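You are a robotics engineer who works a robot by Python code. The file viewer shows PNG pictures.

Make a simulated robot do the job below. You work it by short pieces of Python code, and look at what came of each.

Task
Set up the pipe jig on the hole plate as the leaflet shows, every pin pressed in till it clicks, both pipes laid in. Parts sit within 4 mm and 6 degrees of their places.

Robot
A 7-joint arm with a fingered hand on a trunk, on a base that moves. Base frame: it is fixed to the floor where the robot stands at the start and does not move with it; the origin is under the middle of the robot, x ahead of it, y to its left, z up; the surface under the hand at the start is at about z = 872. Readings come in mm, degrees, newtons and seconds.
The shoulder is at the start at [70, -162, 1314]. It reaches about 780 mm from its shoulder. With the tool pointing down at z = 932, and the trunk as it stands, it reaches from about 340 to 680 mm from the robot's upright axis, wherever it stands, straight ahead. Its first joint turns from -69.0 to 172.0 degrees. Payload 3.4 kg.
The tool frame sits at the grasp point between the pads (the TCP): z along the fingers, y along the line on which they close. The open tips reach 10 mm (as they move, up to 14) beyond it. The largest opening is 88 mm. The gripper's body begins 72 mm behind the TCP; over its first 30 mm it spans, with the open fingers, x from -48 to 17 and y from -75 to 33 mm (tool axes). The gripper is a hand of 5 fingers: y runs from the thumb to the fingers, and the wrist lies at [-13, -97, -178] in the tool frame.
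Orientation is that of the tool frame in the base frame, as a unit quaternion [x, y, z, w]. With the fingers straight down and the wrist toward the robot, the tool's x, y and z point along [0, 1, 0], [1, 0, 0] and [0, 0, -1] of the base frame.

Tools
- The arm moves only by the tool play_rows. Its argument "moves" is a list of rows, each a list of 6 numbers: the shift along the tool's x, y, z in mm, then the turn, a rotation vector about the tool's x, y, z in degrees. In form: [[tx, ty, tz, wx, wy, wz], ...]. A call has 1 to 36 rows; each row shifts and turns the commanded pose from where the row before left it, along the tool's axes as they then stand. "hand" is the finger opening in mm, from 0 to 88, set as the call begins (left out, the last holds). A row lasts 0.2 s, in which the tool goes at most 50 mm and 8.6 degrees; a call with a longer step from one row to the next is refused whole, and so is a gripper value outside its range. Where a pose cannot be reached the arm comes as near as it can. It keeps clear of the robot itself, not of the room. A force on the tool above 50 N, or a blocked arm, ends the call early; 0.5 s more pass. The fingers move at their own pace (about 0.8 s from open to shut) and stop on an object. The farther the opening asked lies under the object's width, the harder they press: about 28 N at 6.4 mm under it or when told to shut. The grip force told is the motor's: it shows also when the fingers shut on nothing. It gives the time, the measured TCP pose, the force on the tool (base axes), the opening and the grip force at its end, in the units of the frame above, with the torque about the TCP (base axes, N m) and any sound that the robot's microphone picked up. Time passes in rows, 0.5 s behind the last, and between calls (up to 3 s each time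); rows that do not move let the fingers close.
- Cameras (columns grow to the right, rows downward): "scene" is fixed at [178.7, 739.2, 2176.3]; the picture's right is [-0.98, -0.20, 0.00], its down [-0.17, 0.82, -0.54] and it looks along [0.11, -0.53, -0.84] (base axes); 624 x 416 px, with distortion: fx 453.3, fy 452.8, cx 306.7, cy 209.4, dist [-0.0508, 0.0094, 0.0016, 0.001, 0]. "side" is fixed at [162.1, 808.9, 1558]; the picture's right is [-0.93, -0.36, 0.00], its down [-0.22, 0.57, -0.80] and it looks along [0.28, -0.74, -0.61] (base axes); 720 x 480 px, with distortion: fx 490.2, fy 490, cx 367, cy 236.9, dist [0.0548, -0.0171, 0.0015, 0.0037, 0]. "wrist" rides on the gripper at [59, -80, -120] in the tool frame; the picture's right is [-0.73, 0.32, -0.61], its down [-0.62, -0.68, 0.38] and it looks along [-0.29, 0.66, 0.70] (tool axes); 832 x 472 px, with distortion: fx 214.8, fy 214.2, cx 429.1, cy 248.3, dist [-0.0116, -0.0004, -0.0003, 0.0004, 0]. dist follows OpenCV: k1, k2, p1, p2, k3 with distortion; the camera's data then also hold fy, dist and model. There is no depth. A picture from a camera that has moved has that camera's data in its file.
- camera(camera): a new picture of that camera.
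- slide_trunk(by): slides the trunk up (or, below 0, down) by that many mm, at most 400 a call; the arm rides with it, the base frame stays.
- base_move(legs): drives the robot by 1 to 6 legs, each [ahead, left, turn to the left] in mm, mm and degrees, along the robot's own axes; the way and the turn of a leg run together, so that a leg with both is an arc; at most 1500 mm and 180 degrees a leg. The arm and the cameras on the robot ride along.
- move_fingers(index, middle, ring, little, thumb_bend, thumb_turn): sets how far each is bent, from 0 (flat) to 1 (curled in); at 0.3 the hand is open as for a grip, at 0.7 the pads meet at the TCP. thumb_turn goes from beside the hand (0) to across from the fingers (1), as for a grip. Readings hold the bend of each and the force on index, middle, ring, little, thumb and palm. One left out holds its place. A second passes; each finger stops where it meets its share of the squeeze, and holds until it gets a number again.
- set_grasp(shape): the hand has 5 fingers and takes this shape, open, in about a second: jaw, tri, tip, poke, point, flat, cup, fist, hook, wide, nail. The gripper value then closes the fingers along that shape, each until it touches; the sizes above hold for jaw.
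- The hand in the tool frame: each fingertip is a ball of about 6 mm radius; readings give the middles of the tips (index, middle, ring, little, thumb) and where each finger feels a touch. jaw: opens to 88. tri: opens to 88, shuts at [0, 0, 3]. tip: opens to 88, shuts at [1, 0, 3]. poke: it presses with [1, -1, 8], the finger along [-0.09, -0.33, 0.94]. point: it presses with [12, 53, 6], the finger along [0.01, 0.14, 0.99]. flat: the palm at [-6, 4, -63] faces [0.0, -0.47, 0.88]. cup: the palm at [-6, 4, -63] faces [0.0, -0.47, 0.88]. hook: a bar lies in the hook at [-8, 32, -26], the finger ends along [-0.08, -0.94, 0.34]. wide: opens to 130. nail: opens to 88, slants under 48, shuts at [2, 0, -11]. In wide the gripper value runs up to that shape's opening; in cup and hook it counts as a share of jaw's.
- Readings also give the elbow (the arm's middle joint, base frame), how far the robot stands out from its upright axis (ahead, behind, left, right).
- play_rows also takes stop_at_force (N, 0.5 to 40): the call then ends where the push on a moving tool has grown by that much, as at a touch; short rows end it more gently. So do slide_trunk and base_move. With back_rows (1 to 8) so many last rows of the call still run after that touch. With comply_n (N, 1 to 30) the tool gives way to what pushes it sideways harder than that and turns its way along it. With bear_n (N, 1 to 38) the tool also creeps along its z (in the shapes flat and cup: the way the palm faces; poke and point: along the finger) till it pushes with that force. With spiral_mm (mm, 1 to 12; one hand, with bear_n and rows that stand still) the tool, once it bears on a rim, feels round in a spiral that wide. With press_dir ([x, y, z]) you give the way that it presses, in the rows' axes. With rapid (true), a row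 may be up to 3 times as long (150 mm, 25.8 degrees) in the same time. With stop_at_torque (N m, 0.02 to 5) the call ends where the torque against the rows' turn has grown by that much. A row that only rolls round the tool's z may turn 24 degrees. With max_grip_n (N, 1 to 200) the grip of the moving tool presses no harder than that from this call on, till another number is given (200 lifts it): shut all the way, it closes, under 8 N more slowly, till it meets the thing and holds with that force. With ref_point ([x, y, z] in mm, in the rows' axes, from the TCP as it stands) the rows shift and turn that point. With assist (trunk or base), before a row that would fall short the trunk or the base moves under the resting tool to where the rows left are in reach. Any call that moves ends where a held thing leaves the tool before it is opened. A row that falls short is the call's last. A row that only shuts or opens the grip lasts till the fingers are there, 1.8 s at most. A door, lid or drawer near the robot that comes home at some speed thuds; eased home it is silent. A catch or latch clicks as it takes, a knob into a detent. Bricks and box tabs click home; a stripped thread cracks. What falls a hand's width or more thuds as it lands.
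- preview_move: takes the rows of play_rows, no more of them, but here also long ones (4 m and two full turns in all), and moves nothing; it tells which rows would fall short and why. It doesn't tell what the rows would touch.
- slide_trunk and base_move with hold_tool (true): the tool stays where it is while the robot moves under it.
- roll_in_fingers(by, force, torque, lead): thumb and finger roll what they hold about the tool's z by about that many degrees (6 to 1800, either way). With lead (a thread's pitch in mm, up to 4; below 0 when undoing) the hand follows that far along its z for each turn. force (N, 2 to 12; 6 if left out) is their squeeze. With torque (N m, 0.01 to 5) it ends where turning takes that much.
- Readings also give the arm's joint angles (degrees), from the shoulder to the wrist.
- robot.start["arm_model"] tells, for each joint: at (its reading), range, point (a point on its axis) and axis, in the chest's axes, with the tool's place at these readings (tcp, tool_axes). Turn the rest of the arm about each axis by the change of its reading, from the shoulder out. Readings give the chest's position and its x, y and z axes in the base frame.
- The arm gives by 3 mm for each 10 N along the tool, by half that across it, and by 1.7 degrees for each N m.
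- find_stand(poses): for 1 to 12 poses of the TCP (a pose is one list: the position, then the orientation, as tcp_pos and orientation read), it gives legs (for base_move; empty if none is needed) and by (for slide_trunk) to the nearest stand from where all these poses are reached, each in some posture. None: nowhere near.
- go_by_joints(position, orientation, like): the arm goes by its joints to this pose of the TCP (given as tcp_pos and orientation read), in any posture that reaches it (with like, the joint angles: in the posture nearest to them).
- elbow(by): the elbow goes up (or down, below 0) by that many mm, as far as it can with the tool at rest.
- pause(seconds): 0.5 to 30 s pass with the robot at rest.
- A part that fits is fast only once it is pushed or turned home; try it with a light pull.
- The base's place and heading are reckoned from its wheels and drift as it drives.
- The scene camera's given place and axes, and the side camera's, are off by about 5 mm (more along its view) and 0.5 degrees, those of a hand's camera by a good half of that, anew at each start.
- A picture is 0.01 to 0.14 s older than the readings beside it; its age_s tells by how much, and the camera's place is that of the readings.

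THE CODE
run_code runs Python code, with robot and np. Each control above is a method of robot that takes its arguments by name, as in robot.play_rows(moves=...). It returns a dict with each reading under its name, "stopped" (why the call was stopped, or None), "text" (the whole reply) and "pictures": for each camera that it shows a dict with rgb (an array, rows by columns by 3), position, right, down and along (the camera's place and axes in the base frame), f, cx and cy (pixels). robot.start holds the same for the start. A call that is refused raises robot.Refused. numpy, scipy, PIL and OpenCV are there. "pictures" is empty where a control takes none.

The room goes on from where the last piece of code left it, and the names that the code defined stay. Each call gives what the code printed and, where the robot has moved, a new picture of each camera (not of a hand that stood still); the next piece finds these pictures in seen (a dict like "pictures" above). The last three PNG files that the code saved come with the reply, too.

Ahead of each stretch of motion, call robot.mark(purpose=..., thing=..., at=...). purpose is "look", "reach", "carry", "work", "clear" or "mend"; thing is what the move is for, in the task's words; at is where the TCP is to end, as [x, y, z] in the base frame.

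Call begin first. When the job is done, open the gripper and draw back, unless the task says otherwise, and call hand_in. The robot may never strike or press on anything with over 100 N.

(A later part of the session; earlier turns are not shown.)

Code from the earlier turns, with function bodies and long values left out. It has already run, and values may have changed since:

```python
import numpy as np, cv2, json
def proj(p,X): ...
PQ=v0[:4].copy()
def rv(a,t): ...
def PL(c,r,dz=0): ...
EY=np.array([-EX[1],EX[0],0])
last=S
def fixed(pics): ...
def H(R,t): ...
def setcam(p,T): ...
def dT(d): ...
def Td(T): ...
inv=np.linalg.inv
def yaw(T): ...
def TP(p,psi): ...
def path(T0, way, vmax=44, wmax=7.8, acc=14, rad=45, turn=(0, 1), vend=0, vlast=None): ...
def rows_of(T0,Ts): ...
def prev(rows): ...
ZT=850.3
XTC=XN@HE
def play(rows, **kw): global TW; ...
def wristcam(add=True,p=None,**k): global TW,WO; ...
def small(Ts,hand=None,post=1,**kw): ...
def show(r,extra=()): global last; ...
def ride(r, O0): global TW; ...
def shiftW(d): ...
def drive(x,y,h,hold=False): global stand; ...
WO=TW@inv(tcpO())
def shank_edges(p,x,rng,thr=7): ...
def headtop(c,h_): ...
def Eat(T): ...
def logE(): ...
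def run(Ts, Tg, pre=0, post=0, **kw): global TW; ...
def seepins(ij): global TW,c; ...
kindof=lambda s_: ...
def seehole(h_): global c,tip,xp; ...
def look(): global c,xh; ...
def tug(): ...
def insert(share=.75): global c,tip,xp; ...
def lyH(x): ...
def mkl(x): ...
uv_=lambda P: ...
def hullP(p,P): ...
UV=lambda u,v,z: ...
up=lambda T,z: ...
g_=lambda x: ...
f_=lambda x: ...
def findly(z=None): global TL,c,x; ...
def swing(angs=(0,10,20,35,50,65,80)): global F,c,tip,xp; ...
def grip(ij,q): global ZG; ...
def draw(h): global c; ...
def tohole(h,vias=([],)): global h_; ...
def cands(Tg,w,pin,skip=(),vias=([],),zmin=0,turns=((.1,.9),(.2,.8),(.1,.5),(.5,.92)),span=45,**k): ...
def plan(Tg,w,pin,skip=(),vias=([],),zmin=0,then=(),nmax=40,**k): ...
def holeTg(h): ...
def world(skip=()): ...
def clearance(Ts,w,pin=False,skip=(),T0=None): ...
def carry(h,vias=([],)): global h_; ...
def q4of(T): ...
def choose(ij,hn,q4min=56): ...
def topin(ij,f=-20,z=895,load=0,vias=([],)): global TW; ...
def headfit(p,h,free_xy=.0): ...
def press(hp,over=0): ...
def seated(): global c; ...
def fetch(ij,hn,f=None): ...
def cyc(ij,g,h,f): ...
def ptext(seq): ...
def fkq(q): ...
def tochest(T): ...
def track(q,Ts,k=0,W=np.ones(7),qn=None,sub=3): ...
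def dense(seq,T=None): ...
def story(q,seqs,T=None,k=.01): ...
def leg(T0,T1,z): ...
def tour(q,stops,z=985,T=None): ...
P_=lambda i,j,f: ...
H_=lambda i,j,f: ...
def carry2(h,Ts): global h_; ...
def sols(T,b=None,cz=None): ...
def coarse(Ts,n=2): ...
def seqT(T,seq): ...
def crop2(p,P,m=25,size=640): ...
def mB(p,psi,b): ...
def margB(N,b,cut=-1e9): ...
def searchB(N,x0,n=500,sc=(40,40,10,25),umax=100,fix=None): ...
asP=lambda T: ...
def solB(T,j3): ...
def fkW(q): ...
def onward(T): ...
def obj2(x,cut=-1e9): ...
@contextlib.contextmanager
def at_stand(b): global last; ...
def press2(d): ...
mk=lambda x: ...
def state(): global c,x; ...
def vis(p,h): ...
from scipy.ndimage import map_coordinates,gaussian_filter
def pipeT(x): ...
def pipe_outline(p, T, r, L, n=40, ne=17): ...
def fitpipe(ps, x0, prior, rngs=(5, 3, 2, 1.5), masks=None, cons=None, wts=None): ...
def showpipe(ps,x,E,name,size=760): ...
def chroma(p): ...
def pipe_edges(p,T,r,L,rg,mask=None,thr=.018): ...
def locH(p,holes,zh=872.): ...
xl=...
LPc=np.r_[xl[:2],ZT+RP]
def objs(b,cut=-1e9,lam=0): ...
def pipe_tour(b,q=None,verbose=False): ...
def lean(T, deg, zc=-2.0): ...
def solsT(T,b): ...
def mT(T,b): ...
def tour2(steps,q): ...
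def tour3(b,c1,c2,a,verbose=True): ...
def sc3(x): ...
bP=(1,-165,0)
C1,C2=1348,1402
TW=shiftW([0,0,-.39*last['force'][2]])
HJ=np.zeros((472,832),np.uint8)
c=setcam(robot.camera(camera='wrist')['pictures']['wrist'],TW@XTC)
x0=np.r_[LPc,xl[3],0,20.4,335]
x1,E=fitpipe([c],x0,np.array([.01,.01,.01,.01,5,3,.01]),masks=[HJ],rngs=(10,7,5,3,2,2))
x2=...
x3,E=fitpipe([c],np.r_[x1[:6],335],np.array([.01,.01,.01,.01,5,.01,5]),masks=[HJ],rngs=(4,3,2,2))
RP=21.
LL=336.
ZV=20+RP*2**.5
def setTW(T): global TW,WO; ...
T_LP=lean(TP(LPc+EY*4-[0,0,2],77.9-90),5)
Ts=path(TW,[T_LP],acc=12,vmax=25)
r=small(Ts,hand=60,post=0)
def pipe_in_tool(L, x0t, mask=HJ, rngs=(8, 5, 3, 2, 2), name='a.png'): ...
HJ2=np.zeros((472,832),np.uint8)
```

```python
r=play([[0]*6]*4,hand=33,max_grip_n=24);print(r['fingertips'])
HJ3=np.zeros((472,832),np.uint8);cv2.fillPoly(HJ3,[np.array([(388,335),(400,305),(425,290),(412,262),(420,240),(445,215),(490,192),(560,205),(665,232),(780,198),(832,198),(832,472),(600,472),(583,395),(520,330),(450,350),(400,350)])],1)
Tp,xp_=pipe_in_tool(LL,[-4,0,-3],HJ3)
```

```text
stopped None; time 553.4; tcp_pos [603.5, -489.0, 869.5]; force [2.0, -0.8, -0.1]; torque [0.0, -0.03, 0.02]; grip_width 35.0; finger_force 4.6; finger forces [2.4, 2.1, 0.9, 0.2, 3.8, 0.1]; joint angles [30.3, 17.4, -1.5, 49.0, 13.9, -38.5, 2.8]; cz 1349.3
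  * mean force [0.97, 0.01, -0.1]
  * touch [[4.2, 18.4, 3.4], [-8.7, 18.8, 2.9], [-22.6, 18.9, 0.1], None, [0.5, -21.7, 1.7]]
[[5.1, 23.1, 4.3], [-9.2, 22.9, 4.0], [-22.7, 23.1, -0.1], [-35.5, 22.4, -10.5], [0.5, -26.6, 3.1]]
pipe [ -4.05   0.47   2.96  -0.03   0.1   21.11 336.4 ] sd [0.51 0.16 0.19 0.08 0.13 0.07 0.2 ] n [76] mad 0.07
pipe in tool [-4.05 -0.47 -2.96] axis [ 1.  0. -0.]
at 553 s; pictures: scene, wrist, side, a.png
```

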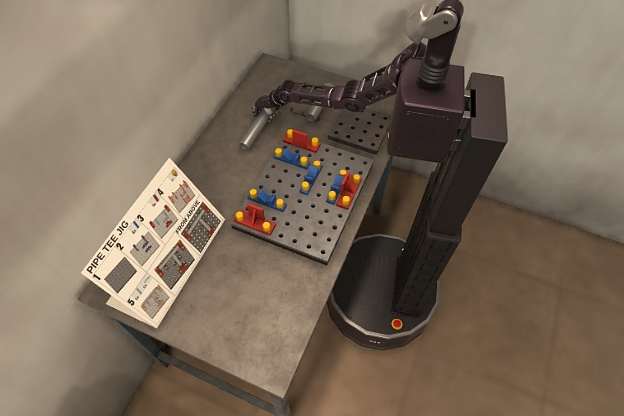

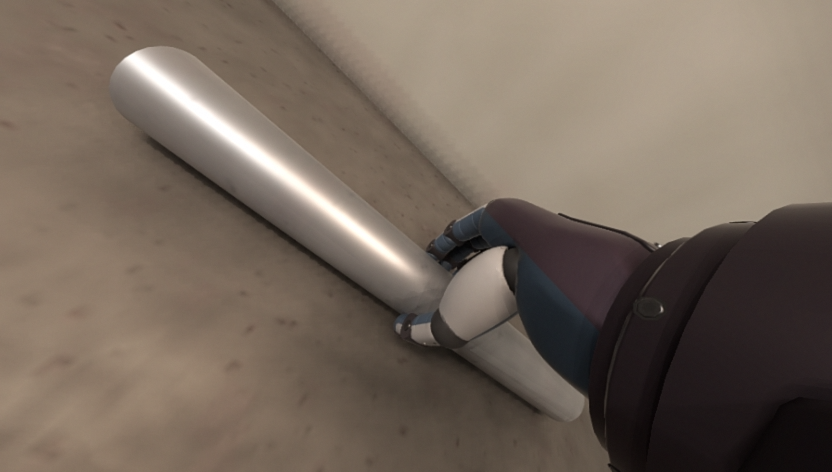

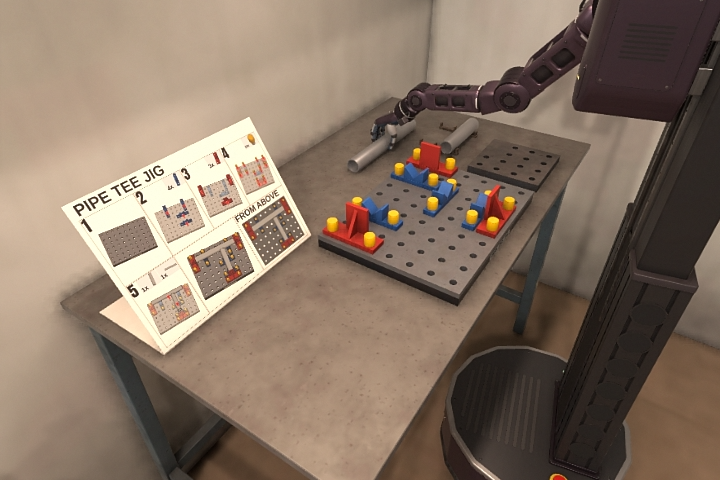

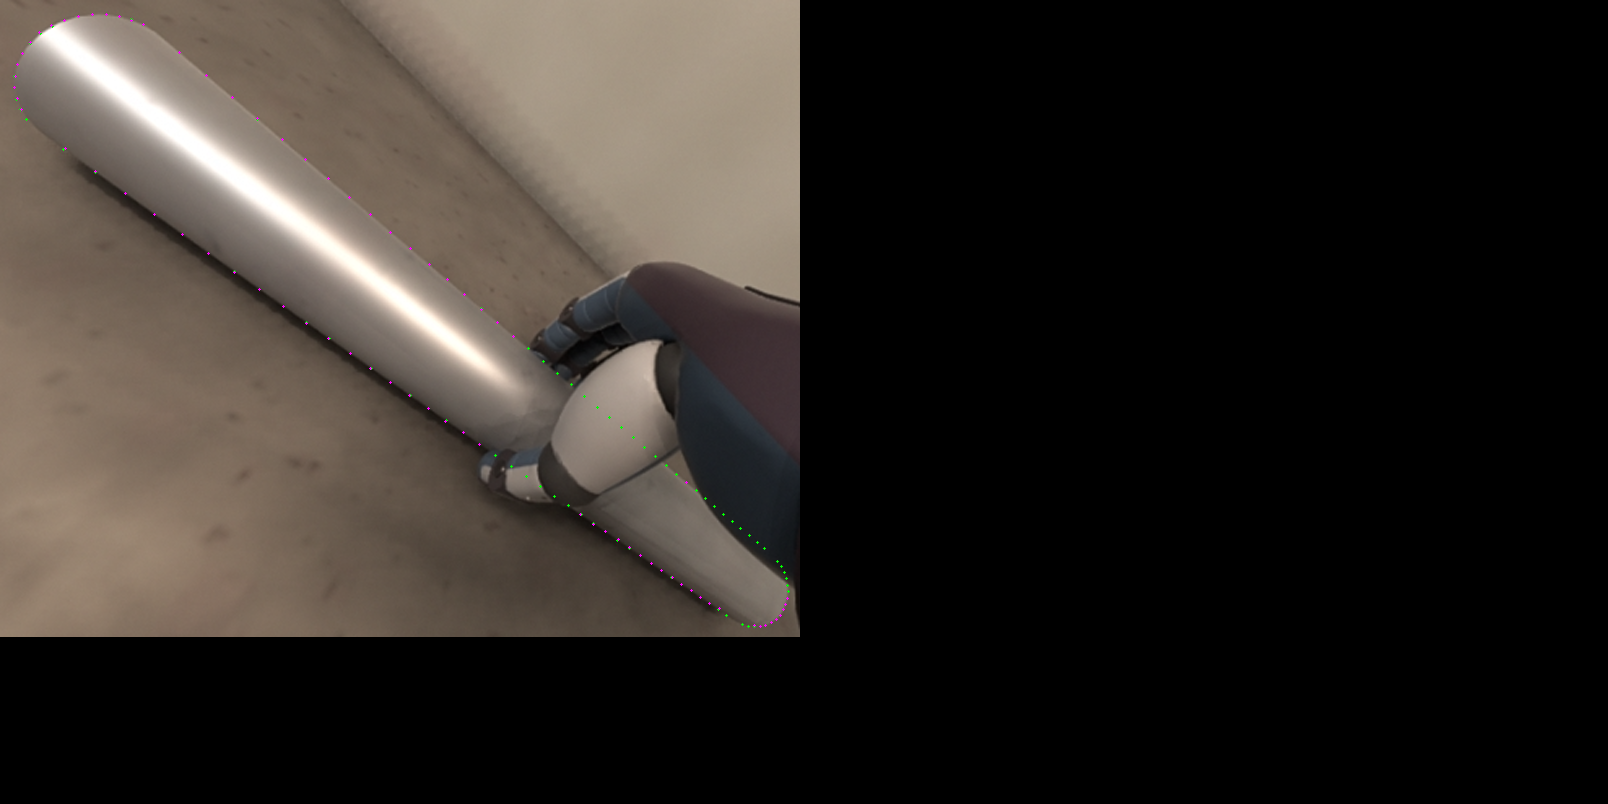

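```python
r=play([[0]*6]*2,hand=24,max_grip_n=24);print(r['fingertips'])
Tp,xp_=pipe_in_tool(LL,[-4,0,-3],HJ3,name=None)
```

```text
stopped None; time 555.0; tcp_pos [603.0, -489.0, 869.1]; force [0.4, -0.3, -0.1]; torque [-0.09, 0.02, 0.14]; grip_width 29.4; finger_force 23.5; finger forces [11.9, 7.4, 2.9, 2.4, 23.4, 0.1]; joint angles [30.3, 17.4, -1.6, 49.1, 13.9, -38.6, 2.6]; cz 1349.3
  * mean force [0.99, 0.1, 0.01]
  * touch [[4.6, 18.9, 1.8], [-8.7, 19.2, 2.9], [-23.0, 18.8, 0.1], [-36.1, 17.8, -8.4], [-0.2, -21.5, 2.3]]
[[4.0, 21.6, 4.0], [-9.2, 22.9, 4.0], [-23.2, 23.1, -0.1], [-35.5, 21.8, -9.5], [0.5, -25.2, 3.5]]
pipe [ -4.05   0.17   3.61  -0.15   0.23  21.1  336.4 ] sd [0.52 0.16 0.19 0.08 0.13 0.07 0.2 ] n [77] mad 0.08
pipe in tool [-4.05 -0.17 -3.61] axis [ 1.  0. -0.]
at 555 s; pictures: scene, wrist, side
```

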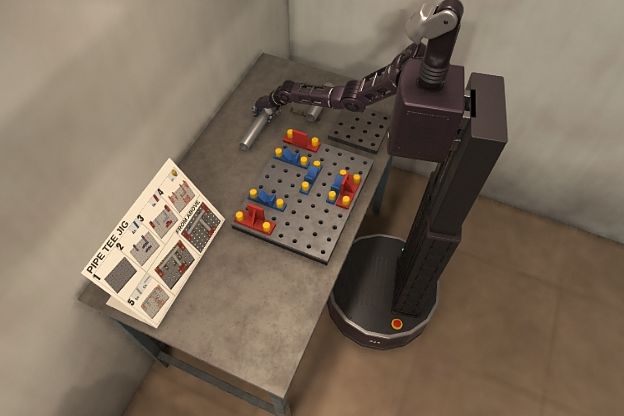

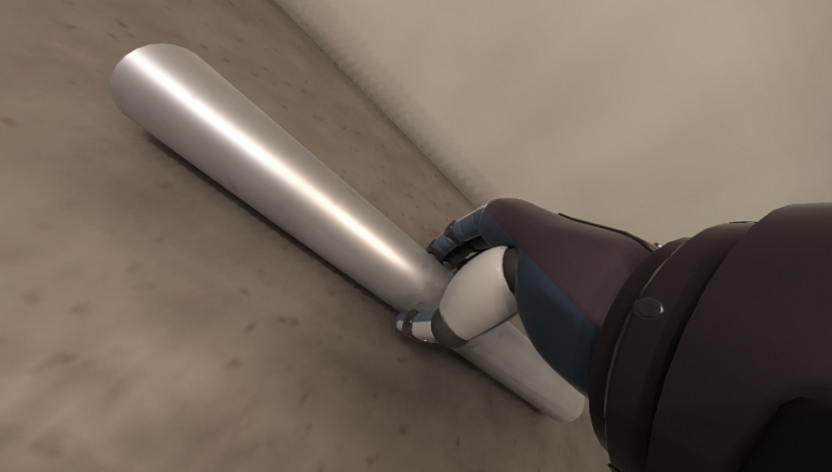

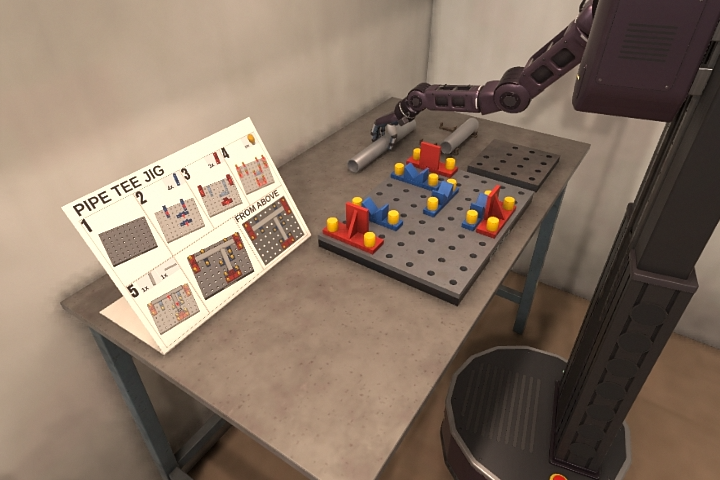

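```python
robot.mark(purpose='carry',thing='long pipe',at=PL(4,1,ZV).round().tolist())
T0=TW.copy();setTW(TW)
r=robot.slide_trunk(by=float(C2-last['chest position'][2]));ride(r,None);print(TW[:3,3]-T0[:3,3],r['fingertips'])
Tp,xp_=pipe_in_tool(LL,[-4,0,-3],HJ3)
```

```text
stopped None; time 556.2; tcp_pos [604.1, -489.0, 922.7]; force [1.0, 0.3, -7.6]; torque [-0.02, 0.0, -0.01]; grip_width 28.7; finger_force 19.8; finger forces [10.5, 6.3, 1.7, 0.8, 20.1, 0.0]; joint angles [29.8, 17.3, -0.9, 50.6, 13.6, -39.7, 2.8]; robot x, y, heading [1.9, -165.1, -0.5]; cz 1400.1
  * touch [[4.6, 18.9, 3.1], [-10.2, 18.7, 4.1], [-22.9, 18.3, 0.0], [-35.2, 14.1, -7.8], [1.7, -21.8, 2.0]]
[ 1.07 -0.92 52.18] [[4.6, 22.2, 3.1], [-9.6, 22.3, 4.0], [-23.2, 23.1, -0.1], [-35.3, 18.8, -10.1], [1.7, -25.6, 2.6]]
pipe [ -2.69   0.25   2.32  -3.27   3.1   21.11 336.4 ] sd [0.44 0.14 0.16 0.08 0.1  0.06 0.2 ] n [86] mad 0.10
pipe in tool [-2.69 -0.25 -2.32] axis [ 1.    0.06 -0.05]
at 556 s; pictures: scene, wrist, side, a.png
```

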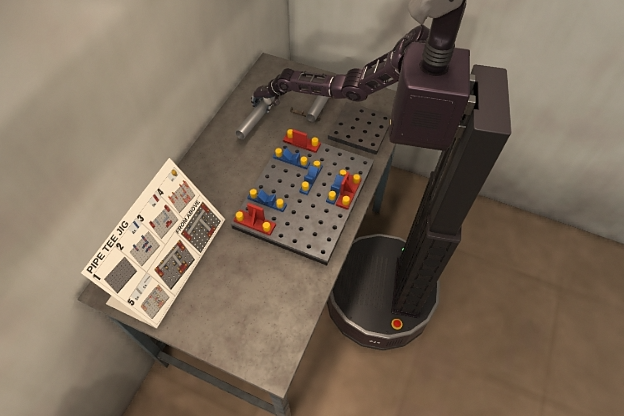

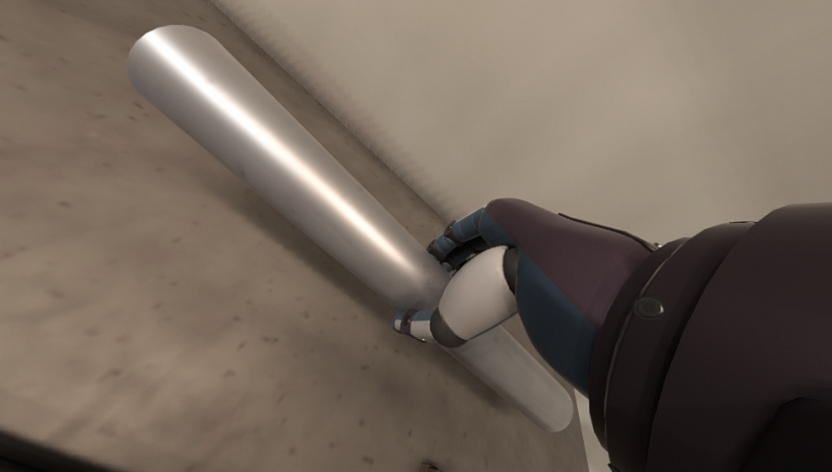

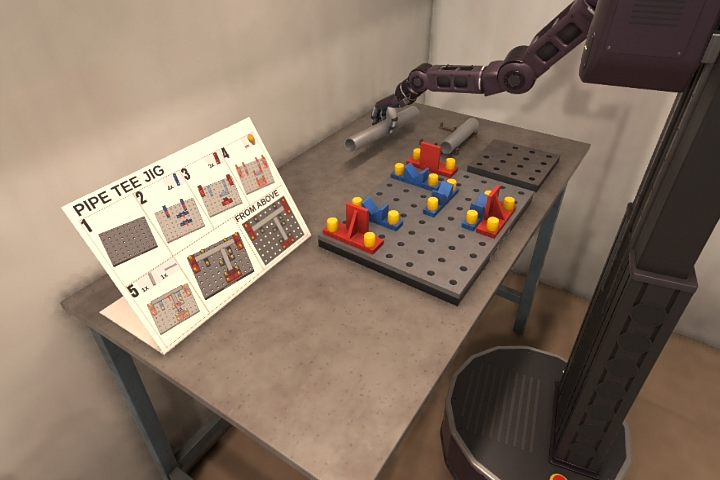

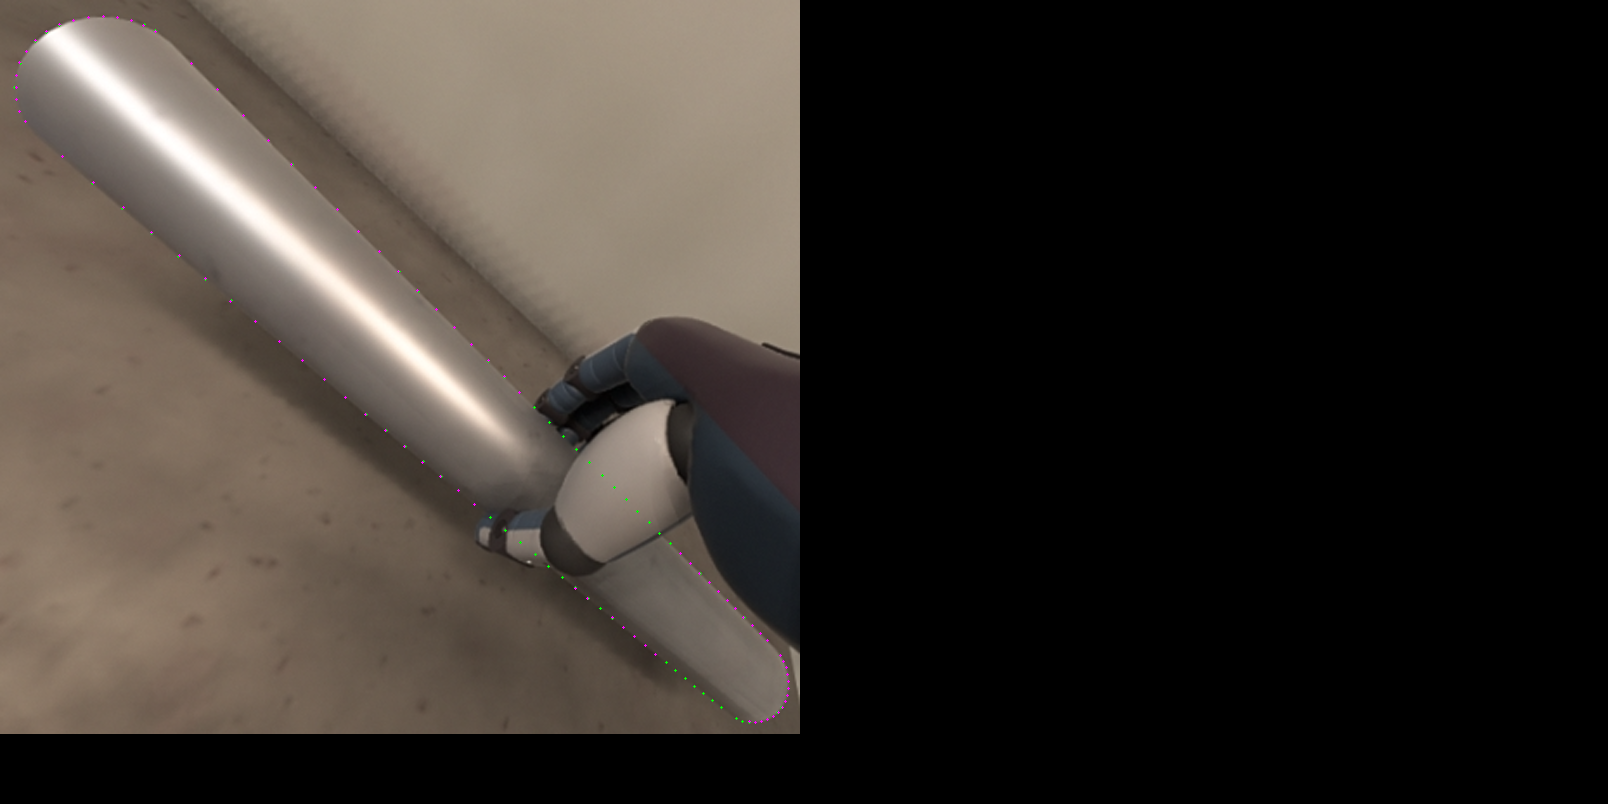

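```python
def corrT(Tp):
    a=Tp[:3,2]*np.sign(Tp[0,2]);n=np.cross([1,0,0],a);s=np.linalg.norm(n)
    return H(rv(n/s,np.arcsin(s)) if s>1e-6 else np.eye(3),Tp[:3,3])
def toolfor(centre,psi,ln,Tp): return lean(TP(centre,psi),ln,0)@inv(corrT(Tp))
def pipe_clear(Ts,Tp,L,T0=None):
    tr=world(());C=corrT(Tp);P=np.c_[np.linspace(-L/2,L/2,60),np.zeros((60,2))]@C[:3,:3].T+C[:3,3];T0=TW if T0 is None else T0
    TT_=np.array([A@dT(Td(inv(A)@B)*f) for A,B in zip([T0]+Ts[:-1],Ts) for f in(.33,.66,1)])
    X=np.einsum('nij,pj->npi',TT_[:,:3,:3],P)+TT_[:,None,:3,3]
    return (np.minimum(tr.query(X,distance_upper_bound=70)[0],70)-RP).min(1).reshape(-1,3).min(1)
LN=26
Tg=toolfor(PL(4,1,111),-12.14,LN,Tp)
Ts=path(TW,[np.r_[TW[:2,3]+.12*(Tg[:2,3]-TW[:2,3]),1010],np.r_[Tg[:2,3],1012],Tg],rad=40,turn=(0,.7),vmax=32,acc=6,wmax=4)
Q=track(last['joint angles'],Ts+dense([up(Tg,-63)],Tg),.01)
print(len(Ts),pipe_clear(Ts,Tp,LL).round(0),Q[len(Ts)-1].round(0),Q[-1].round(0),np.abs(Q[:,5]).max(),prev(rows_of(TW,Ts+[up(Tg,-63)])))
```

```text
18 [49. 49. 49. 49. 49. 49. 49. 49. 49. 49. 43. 34. 30. 30. 28. 23. 15. 12.] [ -6. -10. -27. 101. -55. -51.  45.   0.] [ -5.  -9. -26.  87. -64. -44.  61.   0.] 56.15581271541464 None
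at 556 s; pictures: scene, wrist, side
```

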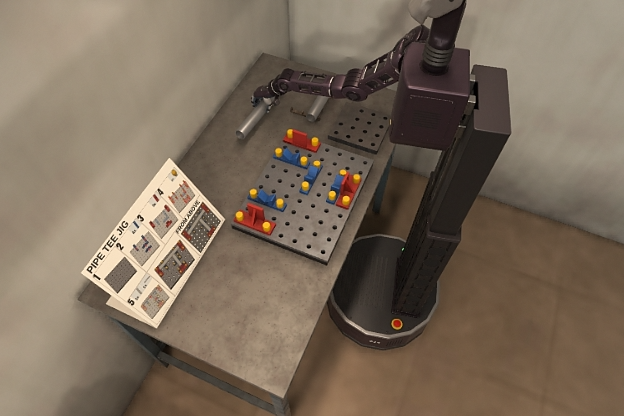

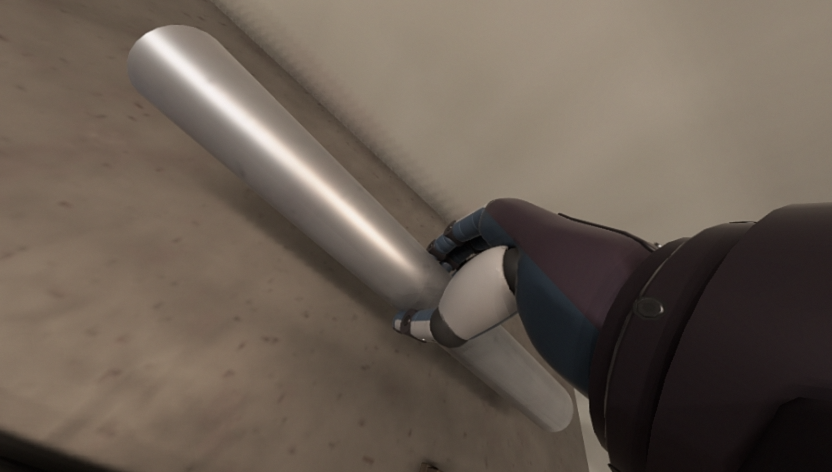

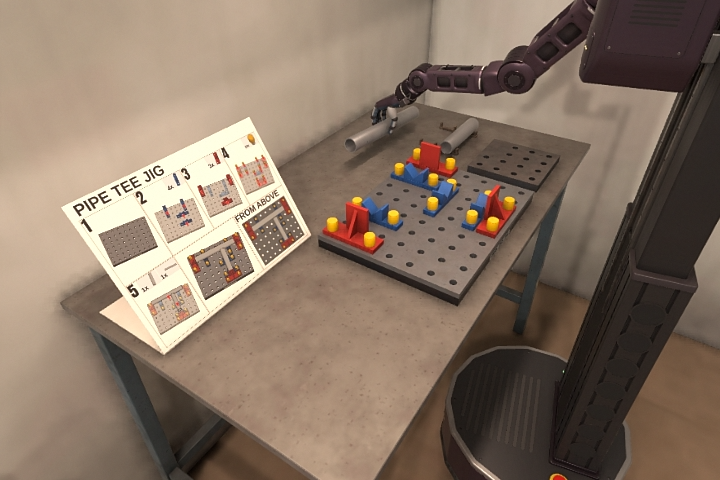

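```python
Tg=toolfor(PL(4,1,115),-12.14,LN,Tp)
Ts=path(TW,[np.r_[TW[:2,3]+.12*(Tg[:2,3]-TW[:2,3]),1012],np.r_[Tg[:2,3],1014],Tg],rad=40,turn=(0,.7),vmax=32,acc=6,wmax=4)
r=small(Ts,post=1);print(r['elbow'],r['fingertips'])
c=wristcam(win=26);print(TW[:3,3]-Tg[:3,3],Td(inv(Tg)@TW))
Tp,xp_=pipe_in_tool(LL,[*Tp[:3,3],xp_[3],xp_[4]],HJ3)
def pipe_state(Tp,L):
    W=TW@corrT(Tp);e=[uv_(W[:3,3]+s*L/2*W[:3,0])-[0,0,PQ[2]] for s in(1,-1)];print('ends (u,v,height)',e[0].round(1),e[1].round(1),'centre',((e[0]+e[1])/2).round(1));return e
e=pipe_state(Tp,LL)
```

```text
stopped None; time 560.7; tcp_pos [462.0, -185.9, 996.5]; force [-0.2, -0.5, -8.8]; torque [0.04, -0.03, 0.0]; grip_width 28.7; finger_force 20.4; finger forces [9.1, 4.8, 1.9, 0.6, 20.8, 0.0]; joint angles [2.6, 4.4, -42.0, 102.2, -48.7, -66.0, 57.7]; cz 1401.0
  * touch [[4.6, 17.7, 1.8], [-9.7, 18.0, 3.1], [-23.2, 17.1, -0.5], [-36.0, 13.7, -7.8], [-0.2, -22.7, 0.9]]
[104.4, -334.5, 1094.6] [[5.4, 21.1, 3.4], [-9.6, 22.3, 4.0], [-22.9, 22.5, -0.1], [-35.6, 17.3, -10.5], [0.6, -26.2, 2.6]]
locate n 7 good 7 med px 0.18 vs guess [-0.74  3.2  -0.29  0.16  0.15 -0.1 ] sd [0.42 0.65 0.25 0.14 0.11 0.09]
[-1.68 -1.31 -1.81] [-1.46 -2.11  1.12 -0.18 -0.12 -0.11]
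pipe [  2.18   7.38  15.79  -5.45  -0.02  21.1  336.4 ] sd [1.35 0.52 0.68 0.16 0.22 0.1  0.2 ] n [22] mad 0.14
pipe in tool [  2.18  -7.38 -15.79] axis [1.  0.1 0. ]
ends (u,v,height) [ 95.8 171.2 116. ] [  76.5 -164.1  127.5] centre [ 86.1   3.5 121.8]
at 561 s; pictures: scene, wrist, side, a.png
```

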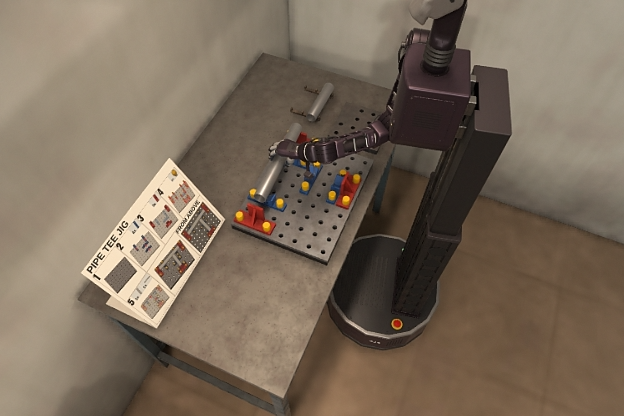

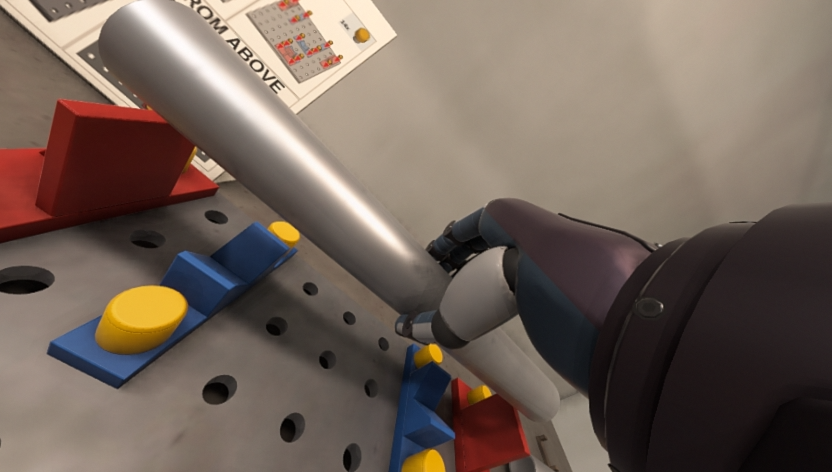

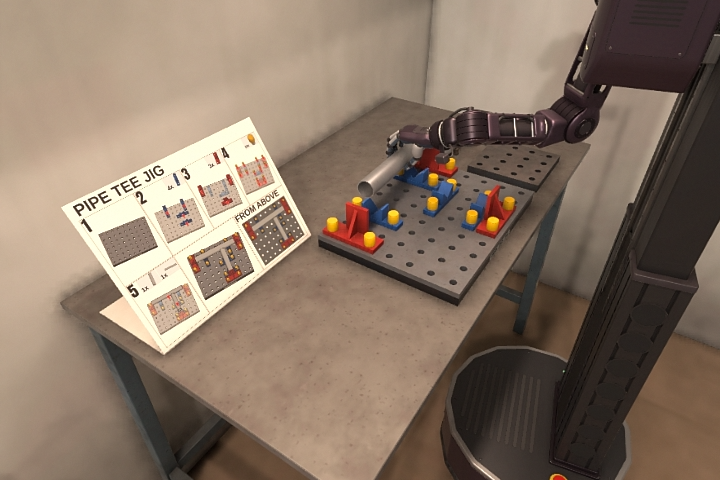

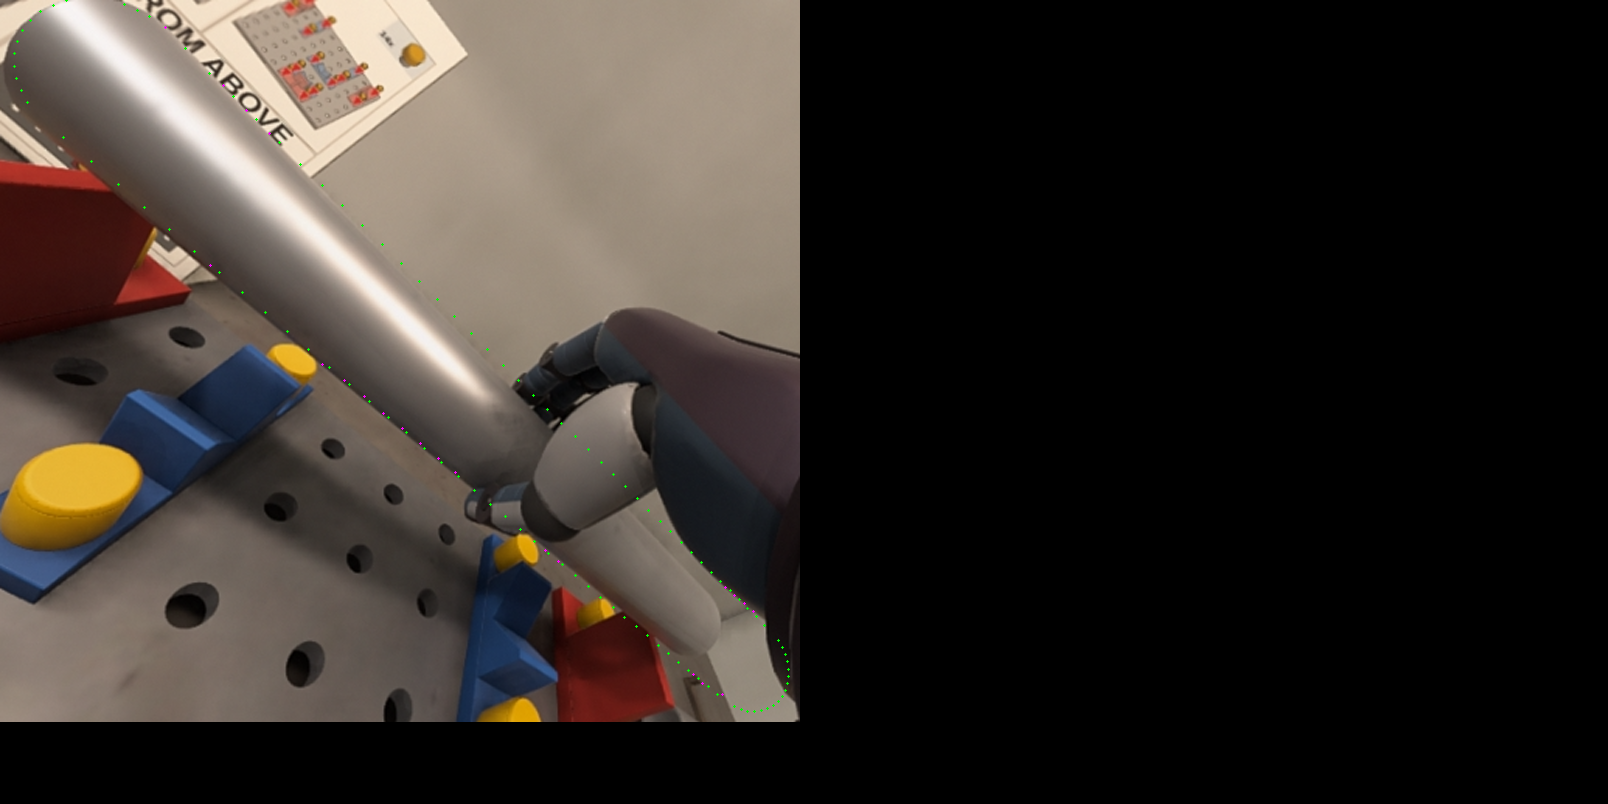

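```python
pipe_edges_ch=pipe_edges
def gradmaps(p):
    if 'gm' not in p:
        a=gaussian_filter(np.log(p['rgb'].astype(float)+12),(.7,.7,0));ch=[a.mean(2),(a[...,2]-a[...,0])*2.,(a[...,1]-.5*a[...,0]-.5*a[...,2])*3.];p['gm']=ch
    return p['gm']
def pipe_edges_rgb(p,T,r,L,rg,mask=None,thr=.02):
    P,Q,K=pipe_outline(p,T,r,L);u=proj(p,P);t=proj(p,Q)-u;t/=np.linalg.norm(t,axis=1)[:,None]+1e-9;nr=np.c_[-t[:,1],t[:,0]]
    Gs=gradmaps(p);hh,ww=Gs[0].shape;s=np.arange(-rg,rg+.01,.25);out=[]
    for i in range(len(u)):
        if not(3<u[i,0]<ww-4 and 3<u[i,1]<hh-4) or (P[i]-p['position'])@p['along']<30: continue
        if mask is not None and mask[int(u[i,1]),int(u[i,0])]: continue
        pts=u[i]+s[:,None,None]*nr[i]+np.array([-1.5,0,1.5])[None,:,None]*t[i]*(1 if K[i]<2 else .4)
        g=np.sqrt(sum(np.gradient(map_coordinates(G,[pts[...,1],pts[...,0]],order=1).mean(1),s)**2 for G in Gs))
        j=np.argmax(np.sqrt(g)*np.exp(-(s/(rg*1.2))**2))
        while 0<j<len(s)-1 and max(g[j-1],g[j+1])>g[j]: j+=1 if g[j+1]>g[j-1] else -1
        if g[j]<thr or j in(0,len(s)-1): continue
        w=np.clip(g[max(j-4,0):j+5]-.6*g[j],0,None);sj=(w@s[max(j-4,0):j+5])/w.sum()
        out.append((i,u[i]+sj*nr[i],nr[i]))
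    return out
def escore(p,x,mask):
    P,Q,K=pipe_outline(p,pipeT(x),x[5],x[6],n=30);u=proj(p,P);t=proj(p,Q)-u;t/=np.linalg.norm(t,axis=1)[:,None]+1e-9;nr=np.c_[-t[:,1],t[:,0]];hh,ww=p['rgb'].shape[:2]
    k=(u[:,0]>3)&(u[:,0]<ww-4)&(u[:,1]>3)&(u[:,1]<hh-4);u,nr=u[k],nr[k]
    if mask is not None: k=mask[u[:,1].astype(int),u[:,0].astype(int)]==0;u,nr=u[k],nr[k]
    g=np.sqrt(sum((map_coordinates(G,(u+1.3*nr).T[::-1],order=1)-map_coordinates(G,(u-1.3*nr).T[::-1],order=1))**2 for G in gradmaps(p)))
    return np.minimum(g,.2).mean()
FL=H(np.diag([1.,-1,-1]),[0,0,0])
def pipe_in_tool2(L,x0,mask=HJ3,span=(6,9),name='a.png'):
    global pipe_edges
    p=setcam(robot.camera(camera='wrist')['pictures']['wrist'],FL@XTC);x0=np.array(x0,float);x0[5:]=RP,L
    best=max(((escore(p,x0+[dx,0,dz,a,b,0,0],mask),dx,dz,a,b) for dx in(-2,0,2) for dz in(-1,1) for a in np.arange(-span[0],span[0]+.1,.75) for b in np.arange(-span[1],span[1]+.1,.75)))
    x1=x0+[best[1],0,best[2],best[3],best[4],0,0];print('coarse',np.round(best,3))
    pipe_edges=pipe_edges_rgb
    x,E=fitpipe([p],x1,np.array([.05,.1,.1,.02,.02,4,2]),masks=[mask],rngs=(4,3,2,2))
    if name: showpipe([p],x,E,name,size=900)
    T=FL@pipeT(x);print('pipe in tool',T[:3,3],'axis',T[:3,2].round(4));return T,x
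Tp,xp_=pipe_in_tool2(LL,[-2.7,.25,2.3,-3.3,5,0,0]);e=pipe_state(Tp,LL)
sc,sd_=fixed(seen);W=TW@corrT(Tp);ax=W[:3,0];xw=np.r_[W[:3,3],np.degrees(np.arctan2(ax[1],ax[0])),np.degrees(np.arcsin(ax[2])),RP,LL]
showpipe([sd_,sc],xw,[[],[]],'b.png',size=700)
```

```text
coarse [ 0.13  0.   -1.    2.25  2.25]
pipe [ -4.07   1.34   2.38  -0.96   7.13  21.01 336.  ] sd [0.45 0.15 0.16 0.07 0.11 0.06 0.2 ] n [86] mad 0.15
pipe in tool [-4.07 -1.34 -2.38] axis [ 0.99  0.02 -0.12]
ends (u,v,height) [ 86.2 164.4 120.1] [ 109.1 -170.5  105.7] centre [ 97.7  -3.1 112.9]
at 561 s; pictures: a.png, b.png
```

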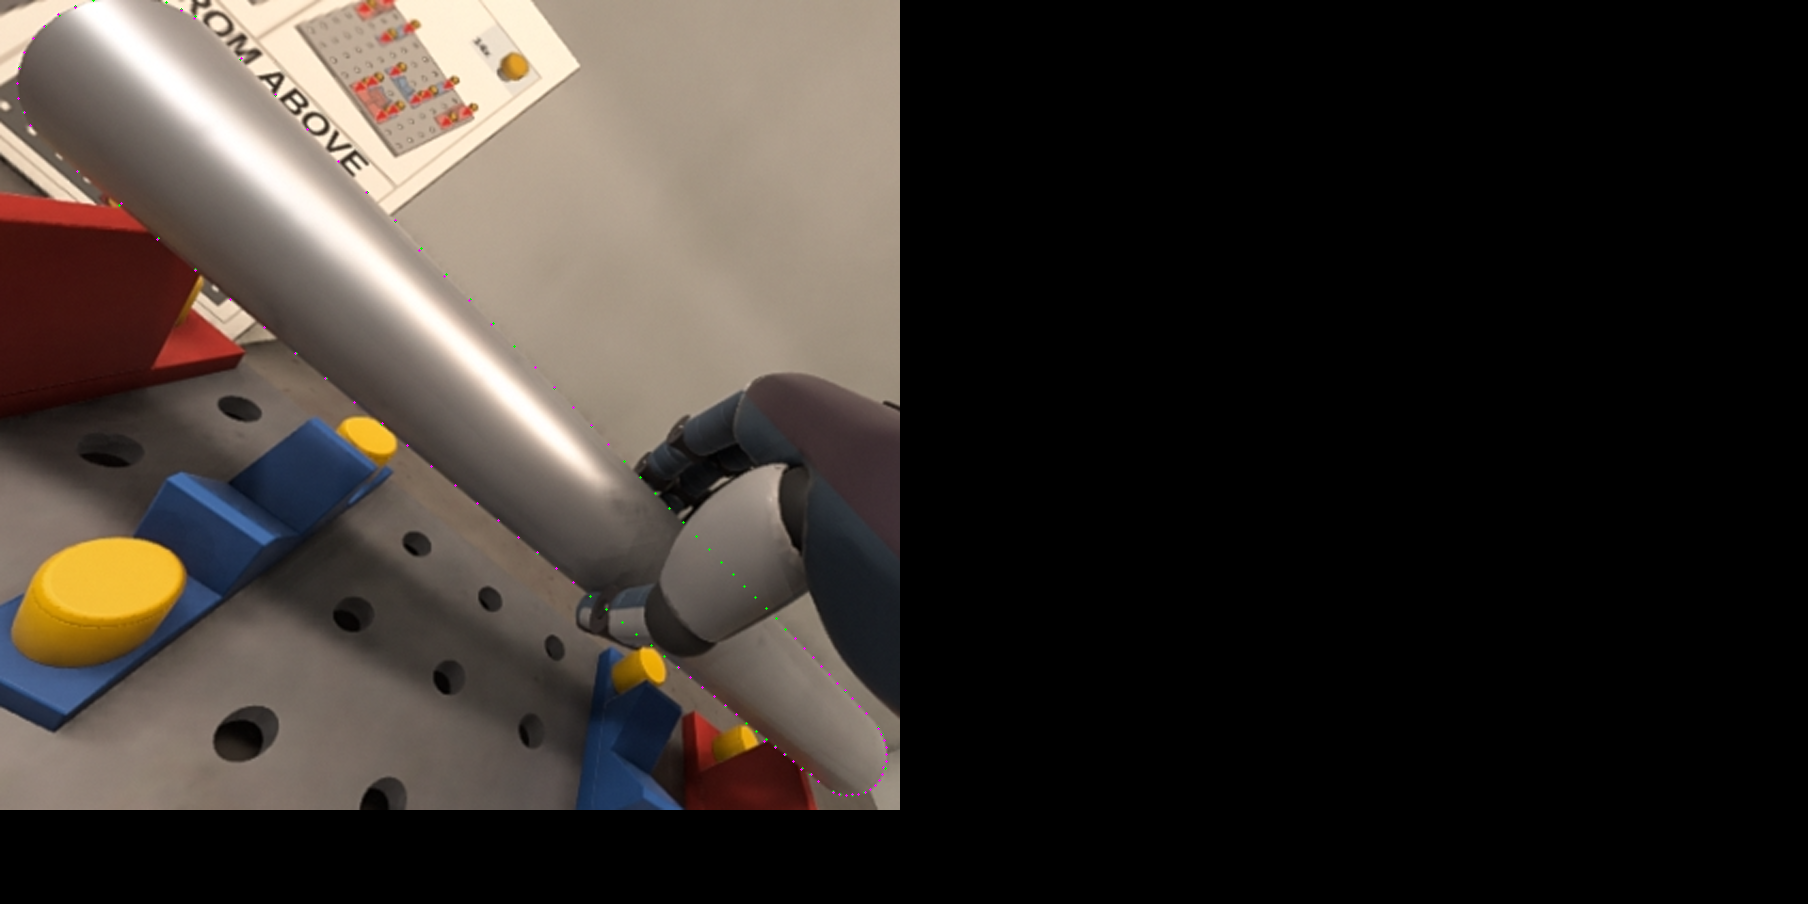

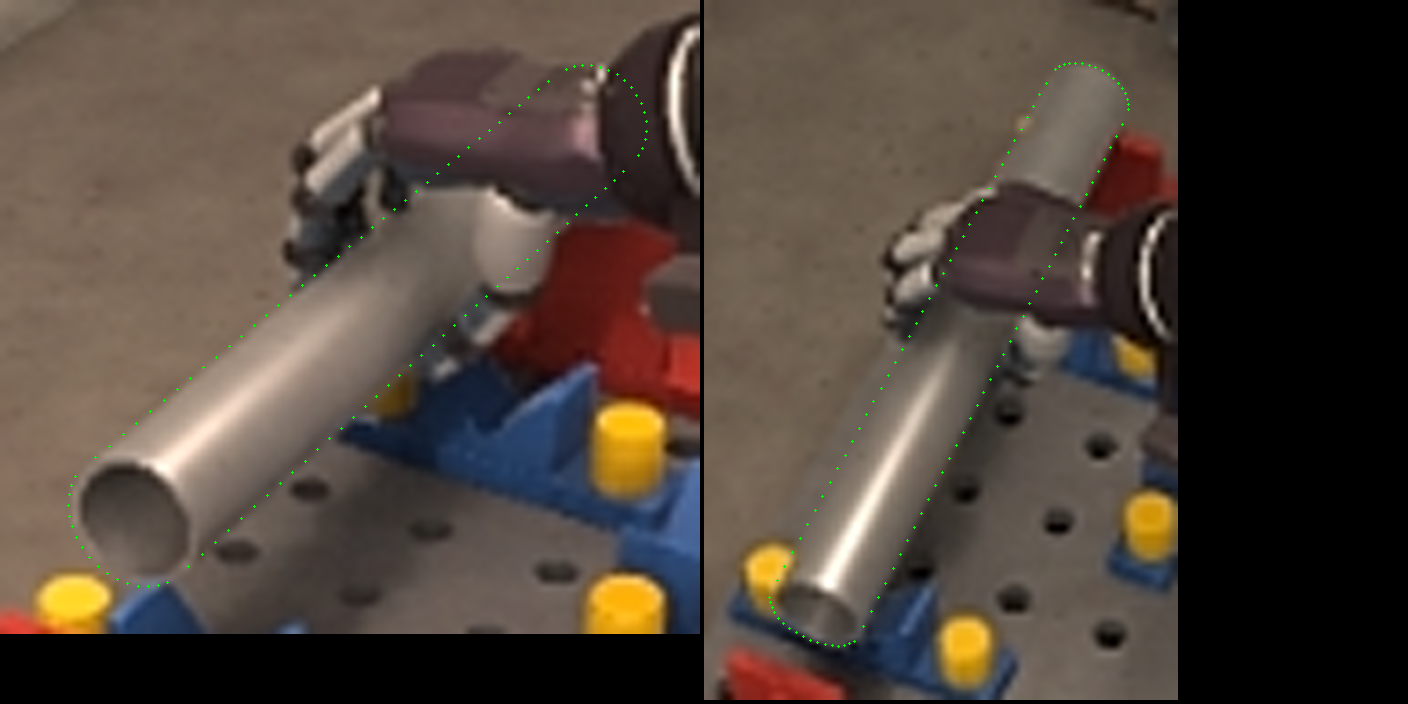

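```python
def pipe_goal(centre,yaw_,pitch,Tp):
    # tool pose that puts the pipe there, turning it no more than needed
    W=TW@corrT(Tp);a=W[:3,0];y_,p_=np.radians(yaw_),np.radians(pitch);b=np.array([np.cos(y_)*np.cos(p_),np.sin(y_)*np.cos(p_),np.sin(p_)]);n=np.cross(a,b);s=np.linalg.norm(n)
    R=rv(n/s,np.arcsin(s)) if s>1e-9 else np.eye(3)
    return H(R@W[:3,:3],centre)@inv(corrT(Tp))
def blend(A,B,f): return A@dT(Td(inv(A)@B)*f)
G1=pipe_goal(PL(4,1,111)+EY*1.6,77.86,2.3,Tp)
Ts=[blend(TW,G1,f) for f in(.25,.7,1)]+[up(G1,-z) for z in(4,9,12.5)]
r=small(Ts,post=1,stop_at_force=4)
c=wristcam();Tp,xp_=pipe_in_tool2(LL,xp_,span=(4,4));e=pipe_state(Tp,LL)
```

```text
stopped None; time 562.3; tcp_pos [465.5, -181.6, 982.6]; force [-0.7, -0.2, -9.0]; torque [0.04, 0.0, -0.01]; grip_width 28.7; finger_force 20.1; finger forces [9.2, 4.7, 1.8, 0.2, 20.0, 0.0]; joint angles [3.1, 1.1, -41.7, 96.6, -53.3, -66.7, 62.0]; cz 1401.0
  * touch [[5.6, 17.2, 2.5], [-9.4, 18.0, 3.1], [-23.0, 17.8, 0.9], None, [0.3, -22.8, 2.1]]
locate n 7 good 7 med px 0.09 vs guess [-0.02  0.03 -1.07  0.24  0.09  0.01] sd [0.33 0.55 0.21 0.12 0.09 0.09]
coarse [ 0.15  2.   -1.   -1.    1.25]
pipe [ -2.94   1.25   2.04  -1.89   8.44  21.07 335.98] sd [0.42 0.15 0.15 0.07 0.1  0.06 0.2 ] n [80] mad 0.14
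pipe in tool [-2.94 -1.25 -2.04] axis [ 0.99  0.03 -0.15]
ends (u,v,height) [100.1 170.9 110.2] [  99.4 -164.3   87.7] centre [99.7  3.3 98.9]
at 562 s; pictures: scene, wrist, side, a.png
```

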